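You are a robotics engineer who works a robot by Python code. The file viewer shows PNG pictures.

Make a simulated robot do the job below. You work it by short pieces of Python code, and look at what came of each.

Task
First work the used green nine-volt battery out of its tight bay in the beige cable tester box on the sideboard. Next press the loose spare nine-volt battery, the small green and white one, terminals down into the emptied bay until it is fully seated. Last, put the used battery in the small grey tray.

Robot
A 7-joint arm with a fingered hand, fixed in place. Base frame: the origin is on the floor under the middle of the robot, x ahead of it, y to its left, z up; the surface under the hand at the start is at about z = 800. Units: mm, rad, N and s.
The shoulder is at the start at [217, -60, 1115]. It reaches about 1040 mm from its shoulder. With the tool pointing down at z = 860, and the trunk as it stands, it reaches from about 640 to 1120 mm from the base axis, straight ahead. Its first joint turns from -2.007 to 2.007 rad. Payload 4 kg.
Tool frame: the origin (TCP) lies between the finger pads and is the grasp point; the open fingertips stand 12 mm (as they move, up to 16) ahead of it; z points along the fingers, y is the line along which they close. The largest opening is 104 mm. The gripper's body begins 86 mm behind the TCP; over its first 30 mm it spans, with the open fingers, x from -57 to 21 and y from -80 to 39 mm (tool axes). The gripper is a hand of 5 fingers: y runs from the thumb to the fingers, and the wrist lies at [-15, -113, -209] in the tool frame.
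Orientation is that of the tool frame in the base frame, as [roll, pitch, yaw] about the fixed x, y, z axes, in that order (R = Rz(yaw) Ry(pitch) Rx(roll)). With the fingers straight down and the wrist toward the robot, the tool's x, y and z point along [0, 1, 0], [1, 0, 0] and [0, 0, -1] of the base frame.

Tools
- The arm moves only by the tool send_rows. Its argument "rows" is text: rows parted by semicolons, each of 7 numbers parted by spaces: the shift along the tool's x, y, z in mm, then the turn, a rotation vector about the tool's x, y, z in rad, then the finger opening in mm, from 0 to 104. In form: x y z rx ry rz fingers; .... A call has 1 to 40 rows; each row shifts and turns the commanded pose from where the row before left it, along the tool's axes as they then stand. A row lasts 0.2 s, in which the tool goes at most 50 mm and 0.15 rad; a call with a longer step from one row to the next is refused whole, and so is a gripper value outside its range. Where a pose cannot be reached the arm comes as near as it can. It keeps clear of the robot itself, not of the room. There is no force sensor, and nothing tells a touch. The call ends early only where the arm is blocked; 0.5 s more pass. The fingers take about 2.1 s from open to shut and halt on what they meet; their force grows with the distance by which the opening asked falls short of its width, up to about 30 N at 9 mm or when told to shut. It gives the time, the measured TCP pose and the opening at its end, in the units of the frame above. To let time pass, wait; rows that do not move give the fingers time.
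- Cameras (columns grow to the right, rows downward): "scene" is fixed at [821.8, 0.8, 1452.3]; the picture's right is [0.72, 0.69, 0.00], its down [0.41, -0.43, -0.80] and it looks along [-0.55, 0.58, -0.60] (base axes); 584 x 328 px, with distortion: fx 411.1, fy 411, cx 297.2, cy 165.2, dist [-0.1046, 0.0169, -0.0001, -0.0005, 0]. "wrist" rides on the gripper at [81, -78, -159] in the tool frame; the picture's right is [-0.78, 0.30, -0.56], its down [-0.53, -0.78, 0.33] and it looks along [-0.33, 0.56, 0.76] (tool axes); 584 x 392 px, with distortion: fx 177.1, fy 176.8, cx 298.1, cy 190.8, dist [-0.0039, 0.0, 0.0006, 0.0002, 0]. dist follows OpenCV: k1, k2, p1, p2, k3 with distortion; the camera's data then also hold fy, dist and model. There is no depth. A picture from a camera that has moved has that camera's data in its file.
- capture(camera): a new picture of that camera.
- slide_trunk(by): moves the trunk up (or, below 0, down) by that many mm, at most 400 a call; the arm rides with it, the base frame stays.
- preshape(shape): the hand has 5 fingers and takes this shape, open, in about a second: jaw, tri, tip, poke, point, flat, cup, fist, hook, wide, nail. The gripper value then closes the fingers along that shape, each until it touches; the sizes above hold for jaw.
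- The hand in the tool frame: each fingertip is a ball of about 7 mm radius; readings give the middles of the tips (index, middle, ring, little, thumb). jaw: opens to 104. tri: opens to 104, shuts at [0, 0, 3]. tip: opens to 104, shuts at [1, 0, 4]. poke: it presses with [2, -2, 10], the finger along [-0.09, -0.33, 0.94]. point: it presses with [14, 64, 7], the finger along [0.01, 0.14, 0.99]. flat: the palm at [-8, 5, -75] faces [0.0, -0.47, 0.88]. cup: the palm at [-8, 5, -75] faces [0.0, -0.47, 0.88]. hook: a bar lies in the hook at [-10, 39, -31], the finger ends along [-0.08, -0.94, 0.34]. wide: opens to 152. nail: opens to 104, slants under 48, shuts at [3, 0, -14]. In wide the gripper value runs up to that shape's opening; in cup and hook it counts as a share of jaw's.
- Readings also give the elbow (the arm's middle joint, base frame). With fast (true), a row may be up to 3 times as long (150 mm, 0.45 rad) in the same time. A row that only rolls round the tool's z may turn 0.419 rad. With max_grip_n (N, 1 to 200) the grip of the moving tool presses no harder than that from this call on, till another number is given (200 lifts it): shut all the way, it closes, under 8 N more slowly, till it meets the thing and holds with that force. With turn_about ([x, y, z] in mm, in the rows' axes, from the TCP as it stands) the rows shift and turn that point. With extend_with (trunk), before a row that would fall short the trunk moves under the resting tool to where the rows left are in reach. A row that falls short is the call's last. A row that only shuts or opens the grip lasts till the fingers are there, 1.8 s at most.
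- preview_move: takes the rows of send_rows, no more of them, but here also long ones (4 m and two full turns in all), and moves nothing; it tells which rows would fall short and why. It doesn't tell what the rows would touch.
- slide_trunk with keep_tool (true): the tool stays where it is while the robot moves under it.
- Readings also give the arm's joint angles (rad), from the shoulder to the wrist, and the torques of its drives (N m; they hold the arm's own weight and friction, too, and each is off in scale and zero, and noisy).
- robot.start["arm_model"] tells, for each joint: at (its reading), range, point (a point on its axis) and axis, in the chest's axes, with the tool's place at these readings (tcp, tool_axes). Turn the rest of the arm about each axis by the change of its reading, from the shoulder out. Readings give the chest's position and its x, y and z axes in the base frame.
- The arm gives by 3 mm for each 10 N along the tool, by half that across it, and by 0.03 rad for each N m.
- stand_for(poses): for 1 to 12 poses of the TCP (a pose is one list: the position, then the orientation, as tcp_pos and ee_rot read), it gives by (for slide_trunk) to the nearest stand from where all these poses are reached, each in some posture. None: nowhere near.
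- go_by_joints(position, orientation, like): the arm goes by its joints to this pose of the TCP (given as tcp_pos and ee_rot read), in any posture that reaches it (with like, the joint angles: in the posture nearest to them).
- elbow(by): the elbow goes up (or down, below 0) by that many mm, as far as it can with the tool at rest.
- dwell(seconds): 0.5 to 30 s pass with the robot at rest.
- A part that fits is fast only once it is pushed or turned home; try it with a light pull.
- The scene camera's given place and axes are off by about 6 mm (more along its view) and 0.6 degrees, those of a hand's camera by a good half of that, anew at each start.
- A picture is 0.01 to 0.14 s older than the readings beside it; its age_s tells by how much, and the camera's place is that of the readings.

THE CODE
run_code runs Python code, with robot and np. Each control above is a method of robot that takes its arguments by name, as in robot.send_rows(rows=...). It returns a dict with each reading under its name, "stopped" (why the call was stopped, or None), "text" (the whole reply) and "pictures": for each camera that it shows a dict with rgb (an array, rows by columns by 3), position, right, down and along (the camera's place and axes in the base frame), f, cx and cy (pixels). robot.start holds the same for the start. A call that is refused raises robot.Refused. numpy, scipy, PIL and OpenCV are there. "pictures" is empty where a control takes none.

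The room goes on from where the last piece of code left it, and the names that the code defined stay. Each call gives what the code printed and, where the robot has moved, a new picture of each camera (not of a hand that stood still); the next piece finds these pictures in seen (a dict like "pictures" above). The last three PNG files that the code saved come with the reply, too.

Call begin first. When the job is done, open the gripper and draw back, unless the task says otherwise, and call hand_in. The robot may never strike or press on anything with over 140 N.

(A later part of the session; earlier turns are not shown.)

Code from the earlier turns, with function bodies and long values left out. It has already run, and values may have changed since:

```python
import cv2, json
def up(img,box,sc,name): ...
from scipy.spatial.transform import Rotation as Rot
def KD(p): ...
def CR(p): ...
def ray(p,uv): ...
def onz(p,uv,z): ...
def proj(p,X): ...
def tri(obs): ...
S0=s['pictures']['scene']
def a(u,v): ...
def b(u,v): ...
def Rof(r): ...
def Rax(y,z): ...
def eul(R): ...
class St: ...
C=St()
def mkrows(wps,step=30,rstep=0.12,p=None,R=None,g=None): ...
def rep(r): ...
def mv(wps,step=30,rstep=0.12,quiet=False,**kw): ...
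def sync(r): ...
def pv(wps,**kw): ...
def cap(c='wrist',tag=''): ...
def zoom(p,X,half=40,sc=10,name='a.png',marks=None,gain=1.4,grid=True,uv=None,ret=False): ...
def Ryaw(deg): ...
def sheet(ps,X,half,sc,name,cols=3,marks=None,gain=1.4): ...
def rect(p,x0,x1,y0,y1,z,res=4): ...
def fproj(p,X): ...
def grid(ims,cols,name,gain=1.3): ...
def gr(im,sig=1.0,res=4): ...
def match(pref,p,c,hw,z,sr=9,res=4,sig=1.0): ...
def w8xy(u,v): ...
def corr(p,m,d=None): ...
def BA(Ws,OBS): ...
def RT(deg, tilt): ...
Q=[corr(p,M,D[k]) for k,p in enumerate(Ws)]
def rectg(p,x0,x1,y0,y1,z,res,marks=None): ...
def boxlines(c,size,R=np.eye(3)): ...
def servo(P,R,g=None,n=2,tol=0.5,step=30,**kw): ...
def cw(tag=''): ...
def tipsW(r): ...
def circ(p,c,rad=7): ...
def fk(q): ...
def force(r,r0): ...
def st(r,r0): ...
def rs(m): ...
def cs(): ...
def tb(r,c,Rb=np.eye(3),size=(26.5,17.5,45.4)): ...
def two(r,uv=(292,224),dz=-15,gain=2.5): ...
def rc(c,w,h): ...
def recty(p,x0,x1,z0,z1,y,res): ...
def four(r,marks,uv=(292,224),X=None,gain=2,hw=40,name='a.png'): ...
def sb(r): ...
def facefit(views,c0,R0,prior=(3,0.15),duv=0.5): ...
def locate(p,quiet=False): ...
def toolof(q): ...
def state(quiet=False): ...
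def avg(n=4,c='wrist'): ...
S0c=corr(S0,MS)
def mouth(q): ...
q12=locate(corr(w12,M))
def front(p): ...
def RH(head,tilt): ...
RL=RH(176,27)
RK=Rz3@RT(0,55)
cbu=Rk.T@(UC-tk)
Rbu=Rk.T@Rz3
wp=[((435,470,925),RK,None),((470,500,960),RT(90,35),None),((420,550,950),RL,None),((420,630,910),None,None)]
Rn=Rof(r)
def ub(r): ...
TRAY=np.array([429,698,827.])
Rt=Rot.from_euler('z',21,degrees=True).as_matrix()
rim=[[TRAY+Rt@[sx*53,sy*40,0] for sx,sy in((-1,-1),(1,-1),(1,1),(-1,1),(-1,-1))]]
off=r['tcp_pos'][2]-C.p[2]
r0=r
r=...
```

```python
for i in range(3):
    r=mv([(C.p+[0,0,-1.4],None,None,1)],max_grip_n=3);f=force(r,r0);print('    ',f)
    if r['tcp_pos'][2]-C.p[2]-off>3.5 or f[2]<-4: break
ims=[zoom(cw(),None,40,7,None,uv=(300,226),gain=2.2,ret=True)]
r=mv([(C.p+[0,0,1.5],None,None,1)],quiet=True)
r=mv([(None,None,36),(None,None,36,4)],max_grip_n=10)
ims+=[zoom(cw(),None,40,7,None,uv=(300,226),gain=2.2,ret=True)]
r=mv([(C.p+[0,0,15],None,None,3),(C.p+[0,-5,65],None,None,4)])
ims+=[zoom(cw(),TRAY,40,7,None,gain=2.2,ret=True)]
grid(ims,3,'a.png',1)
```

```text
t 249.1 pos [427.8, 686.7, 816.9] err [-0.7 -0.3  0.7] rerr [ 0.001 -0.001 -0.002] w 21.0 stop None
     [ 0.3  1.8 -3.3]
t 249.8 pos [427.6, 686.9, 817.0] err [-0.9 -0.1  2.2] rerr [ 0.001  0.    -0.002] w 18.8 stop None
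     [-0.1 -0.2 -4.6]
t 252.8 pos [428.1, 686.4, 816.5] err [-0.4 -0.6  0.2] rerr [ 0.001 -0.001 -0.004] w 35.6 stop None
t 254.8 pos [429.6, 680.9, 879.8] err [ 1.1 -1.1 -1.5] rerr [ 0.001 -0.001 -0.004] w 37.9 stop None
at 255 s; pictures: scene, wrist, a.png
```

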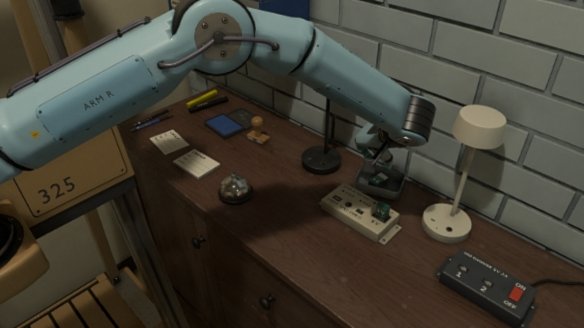

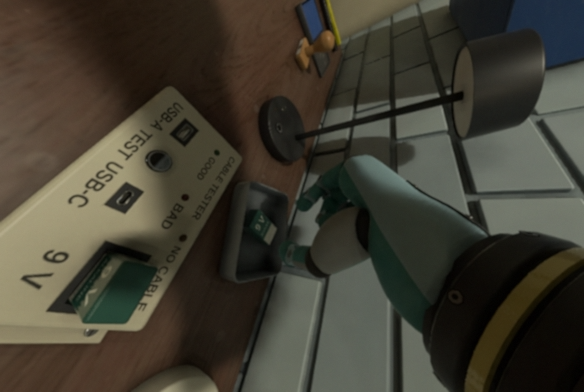

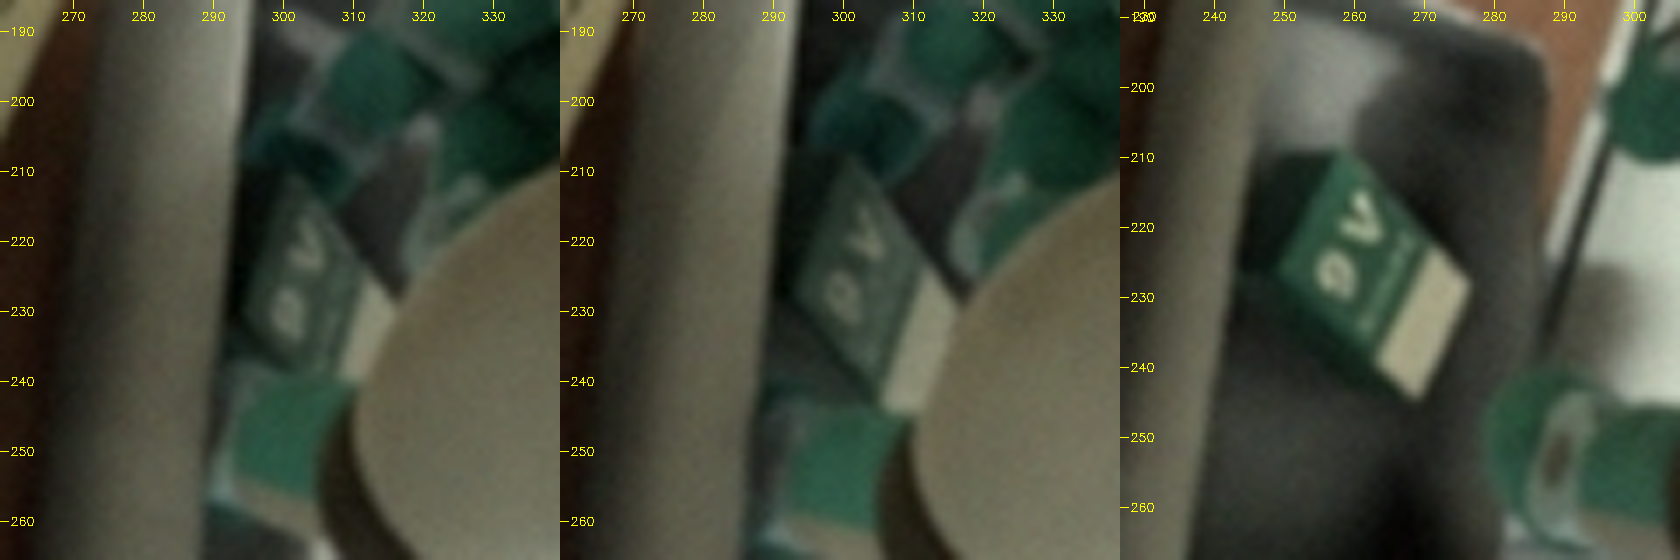

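```python
r=mv([((425,600,930),None,None),((470,540,960),RT(90,35),None),((540,580,917),None,60)],step=20)
qf=locate(avg())
r=mv([((500,520,980),RT(90,20),None),((420,450,1060),Ryaw(30),None),((394,440,1128),Ryaw(0),104)],step=25)
r=robot.preshape(shape='jaw');print(r['text'])
sf=avg(c='scene');wf=cw()
ims=[front(p) for p in (q12,qf,S0c,sf)]
for im in ims:
    for z in (831,840,850,860): cv2.line(im,(0,int((870-z)*12)),(515,int((870-z)*12)),(255,0,0),1)
grid(ims,2,'a.png',1)
d=np.abs(cv2.GaussianBlur(sf['rgb'].astype(np.float32),(0,0),1)-cv2.GaussianBlur(S0['rgb'].astype(np.float32),(0,0),1))
grid([cv2.resize(x,None,fx=2,fy=2,interpolation=cv2.INTER_CUBIC) for x in (sf['rgb']*np.float32(1.4),np.clip(d*5,0,255))],1,'b.png',1)
zoom(wf,(470,640,830),(90,70),6,'c.png')
```

```text
t 259.9 pos [537.9, 579.6, 917.0] err [-2.1 -0.4  0. ] rerr [-0.003 -0.003 -0.004] w 57.5 stop None
n 9 d [-0.8 -1.2 -0.2] [-0.001 -0.     0.   ] rms 0.06
t 266.1 pos [391.1, 440.6, 1128.5] err [-2.9  0.6  0.5] rerr [ 0.003 -0.007 -0.005] w 93.2 stop None
t: 267.3
tcp_pos: [391.6, 440.7, 1128.2]
ee_rot: [3.135, -0.001, 1.566]
gripper_width: 94.9
shape: jaw
fingertips: [[6.2, 58.9, 1.7], [-10.4, 53.1, 4.9], [-27.8, 51.4, 1.8], [-42.9, 45.7, -14.0], [0.1, -60.2, 1.7]]
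joint angles: [-1.356, 0.271, 0.115, 1.876, 2.347, -1.08, -1.25]
joint torques: [-0.69, -13.15, -0.87, -7.74, -0.8, -0.25, -0.08]
elbow: [245.9, 89.1, 1508.5]
trunk travel left (down, up): [-646.0, 264.0]
chest position: [218.7, 0.9, 1110.0]
chest axes: [[1.0, 0.0, -0.0006], [0.0, 1.0, -0.0005], [0.0006, 0.0005, 1.0]]
c.png origin 72 107 scale 6
at 270 s; pictures: scene, wrist, a.png, b.png, c.png
```

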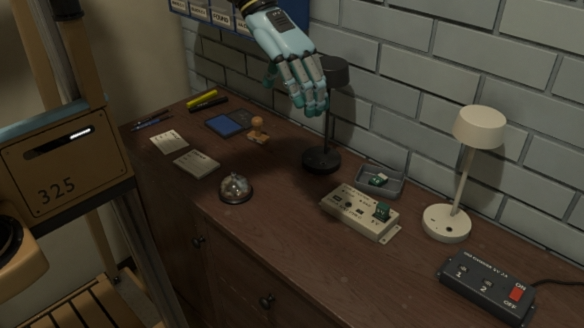

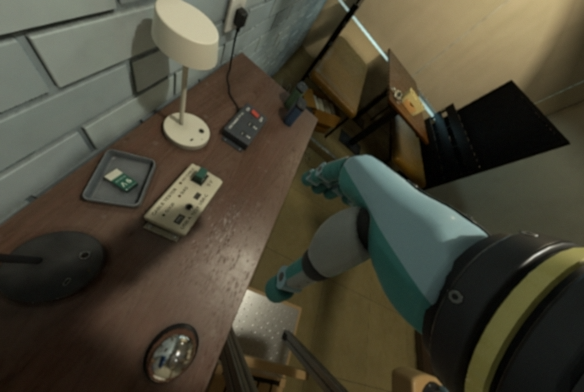

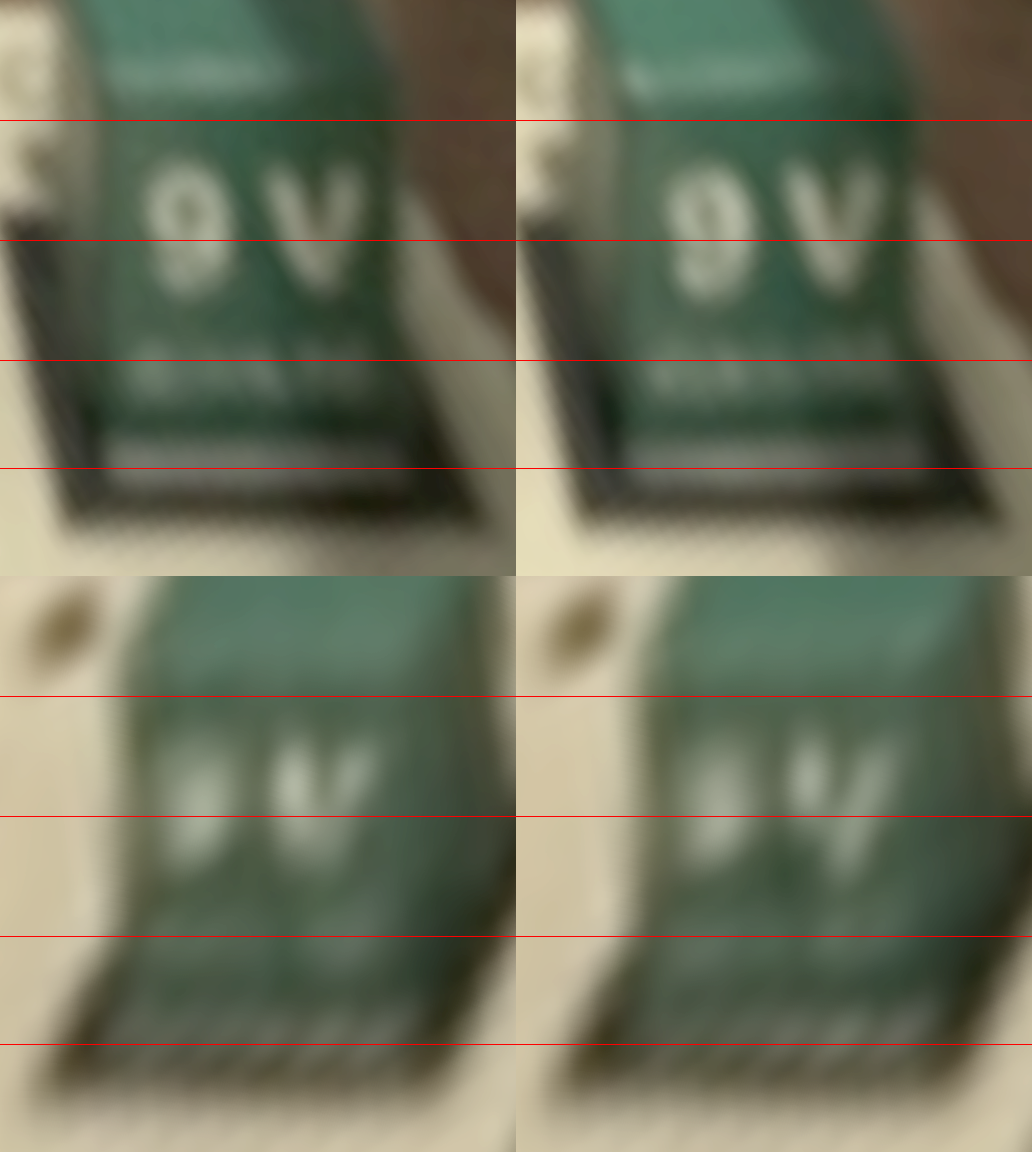

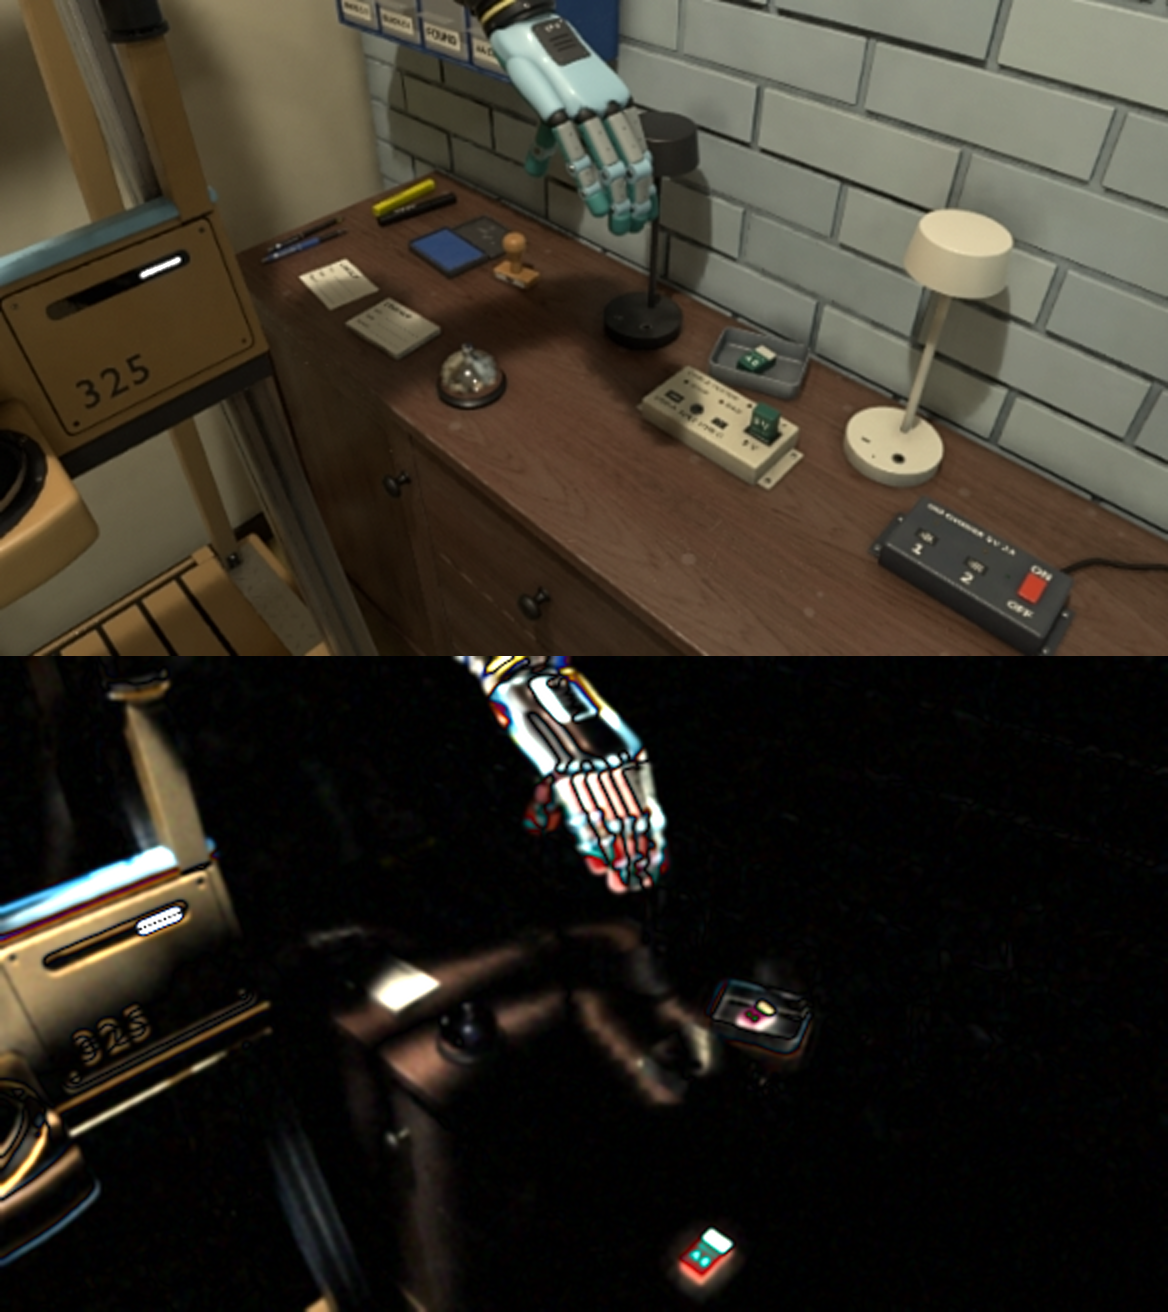

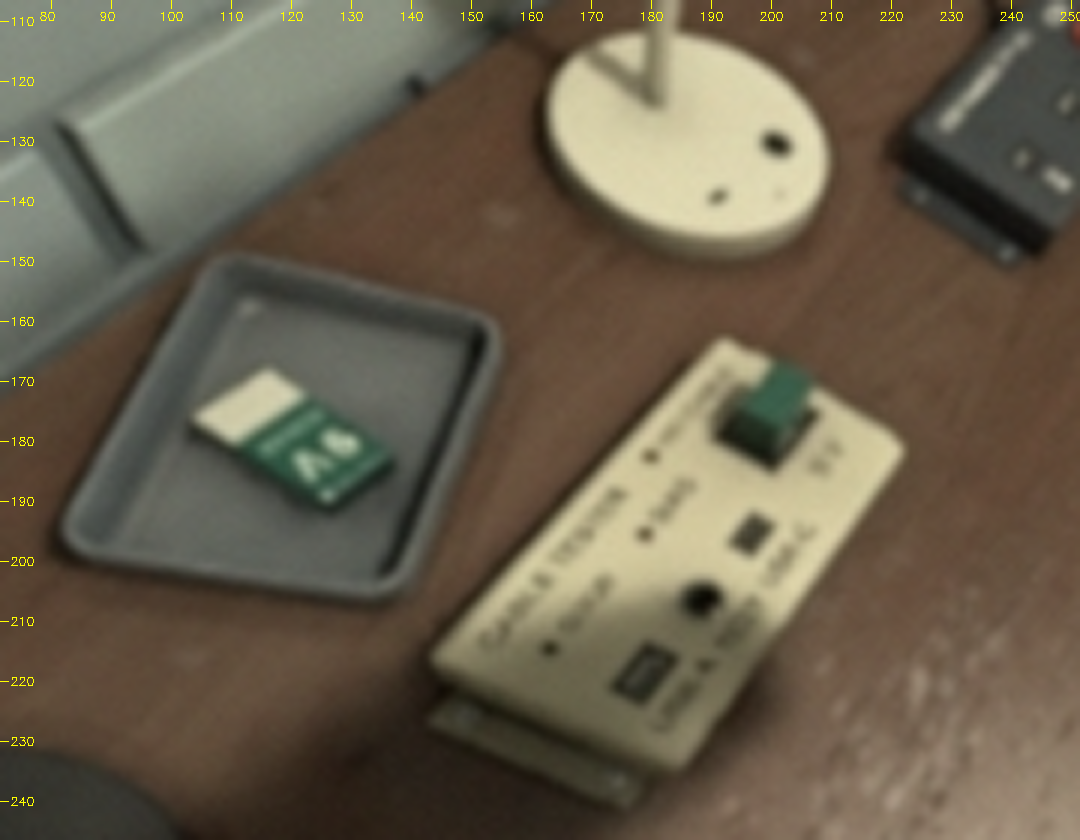

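```python
A=rect(S0c,355,505,630,770,827,4);B=rect(sf,355,505,630,770,827,4)
wfl=locate(wf,True)
A2=rect(Q[0],355,505,630,770,827,4);B2=rect(wfl,355,505,630,770,827,4)
for a_,b_ in ((A,B),(A2,B2)):
    f_=lambda im:cv2.GaussianBlur(im[...,2].astype(np.float32)/(im[...,0]+5.),(0,0),3).astype(np.float32)
    m=np.full(a_.shape[:2],255,np.uint8);m[:110]=0;cv2.circle(m,(296,290),130,0,-1)
    cc,Wm=cv2.findTransformECC(f_(a_),f_(b_),np.eye(2,3,dtype=np.float32),cv2.MOTION_EUCLIDEAN,(3,200,1e-6),m,5)
    c_=np.array([296,288,1.]);print(round(cc,2),'shift mm',((Wm@c_-c_[:2])/4*[1,-1]).round(1),'deg',round(-np.degrees(np.arctan2(Wm[1,0],Wm[0,0])),1))
grid([A,B,A2,B2],2,'a.png',1.6)
```

```text
0.98 shift mm [ 4.3 -1.9] deg -0.2
0.99 shift mm [ 4.8 -3.2] deg -0.6
at 270 s; pictures: a.png
```

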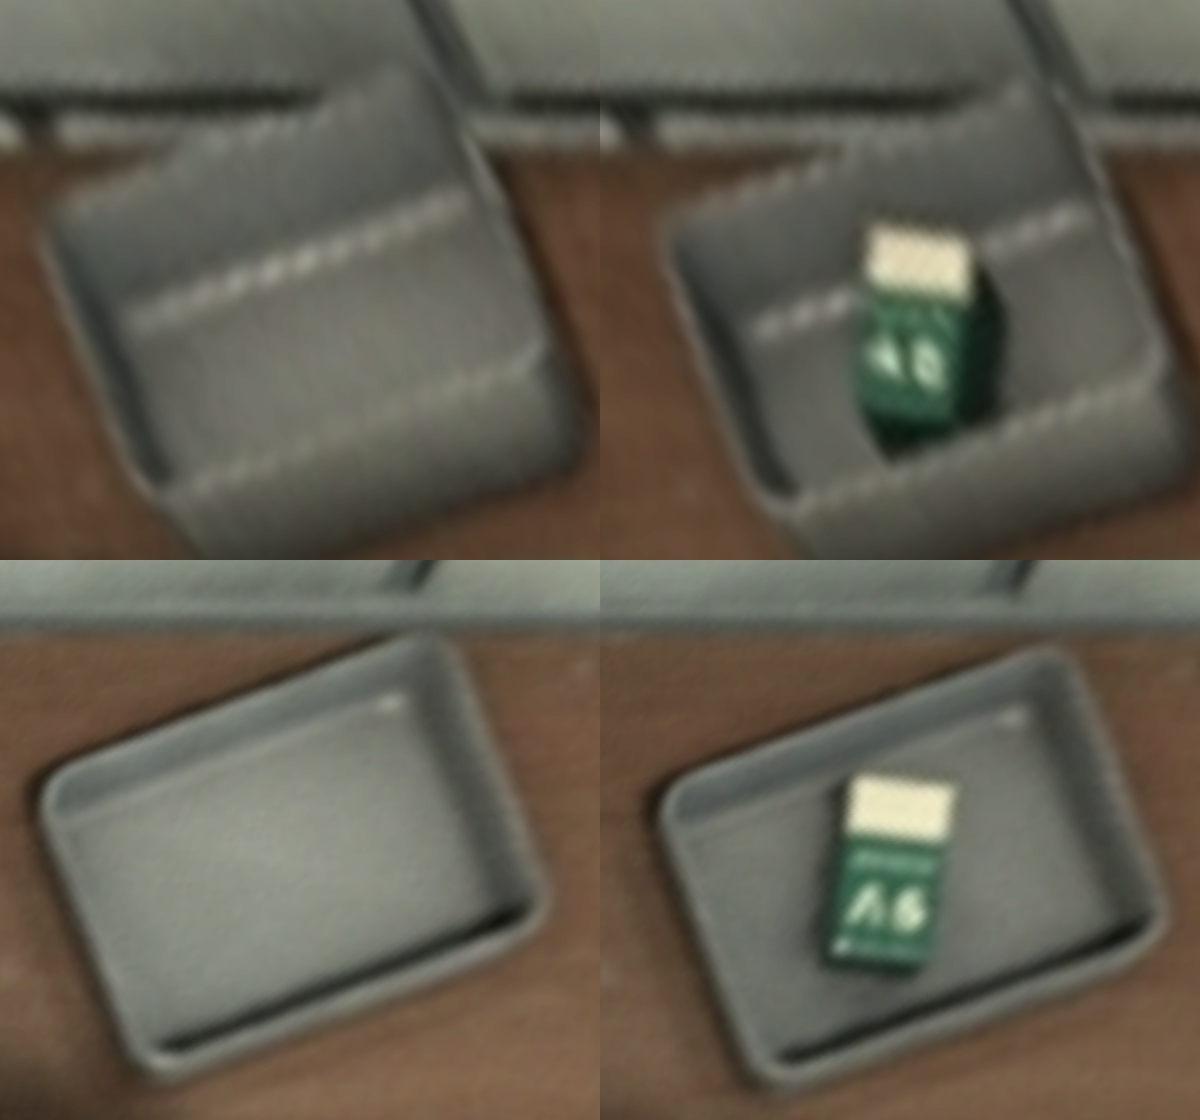

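Request:
hand_in()

```text
Handed in.
```

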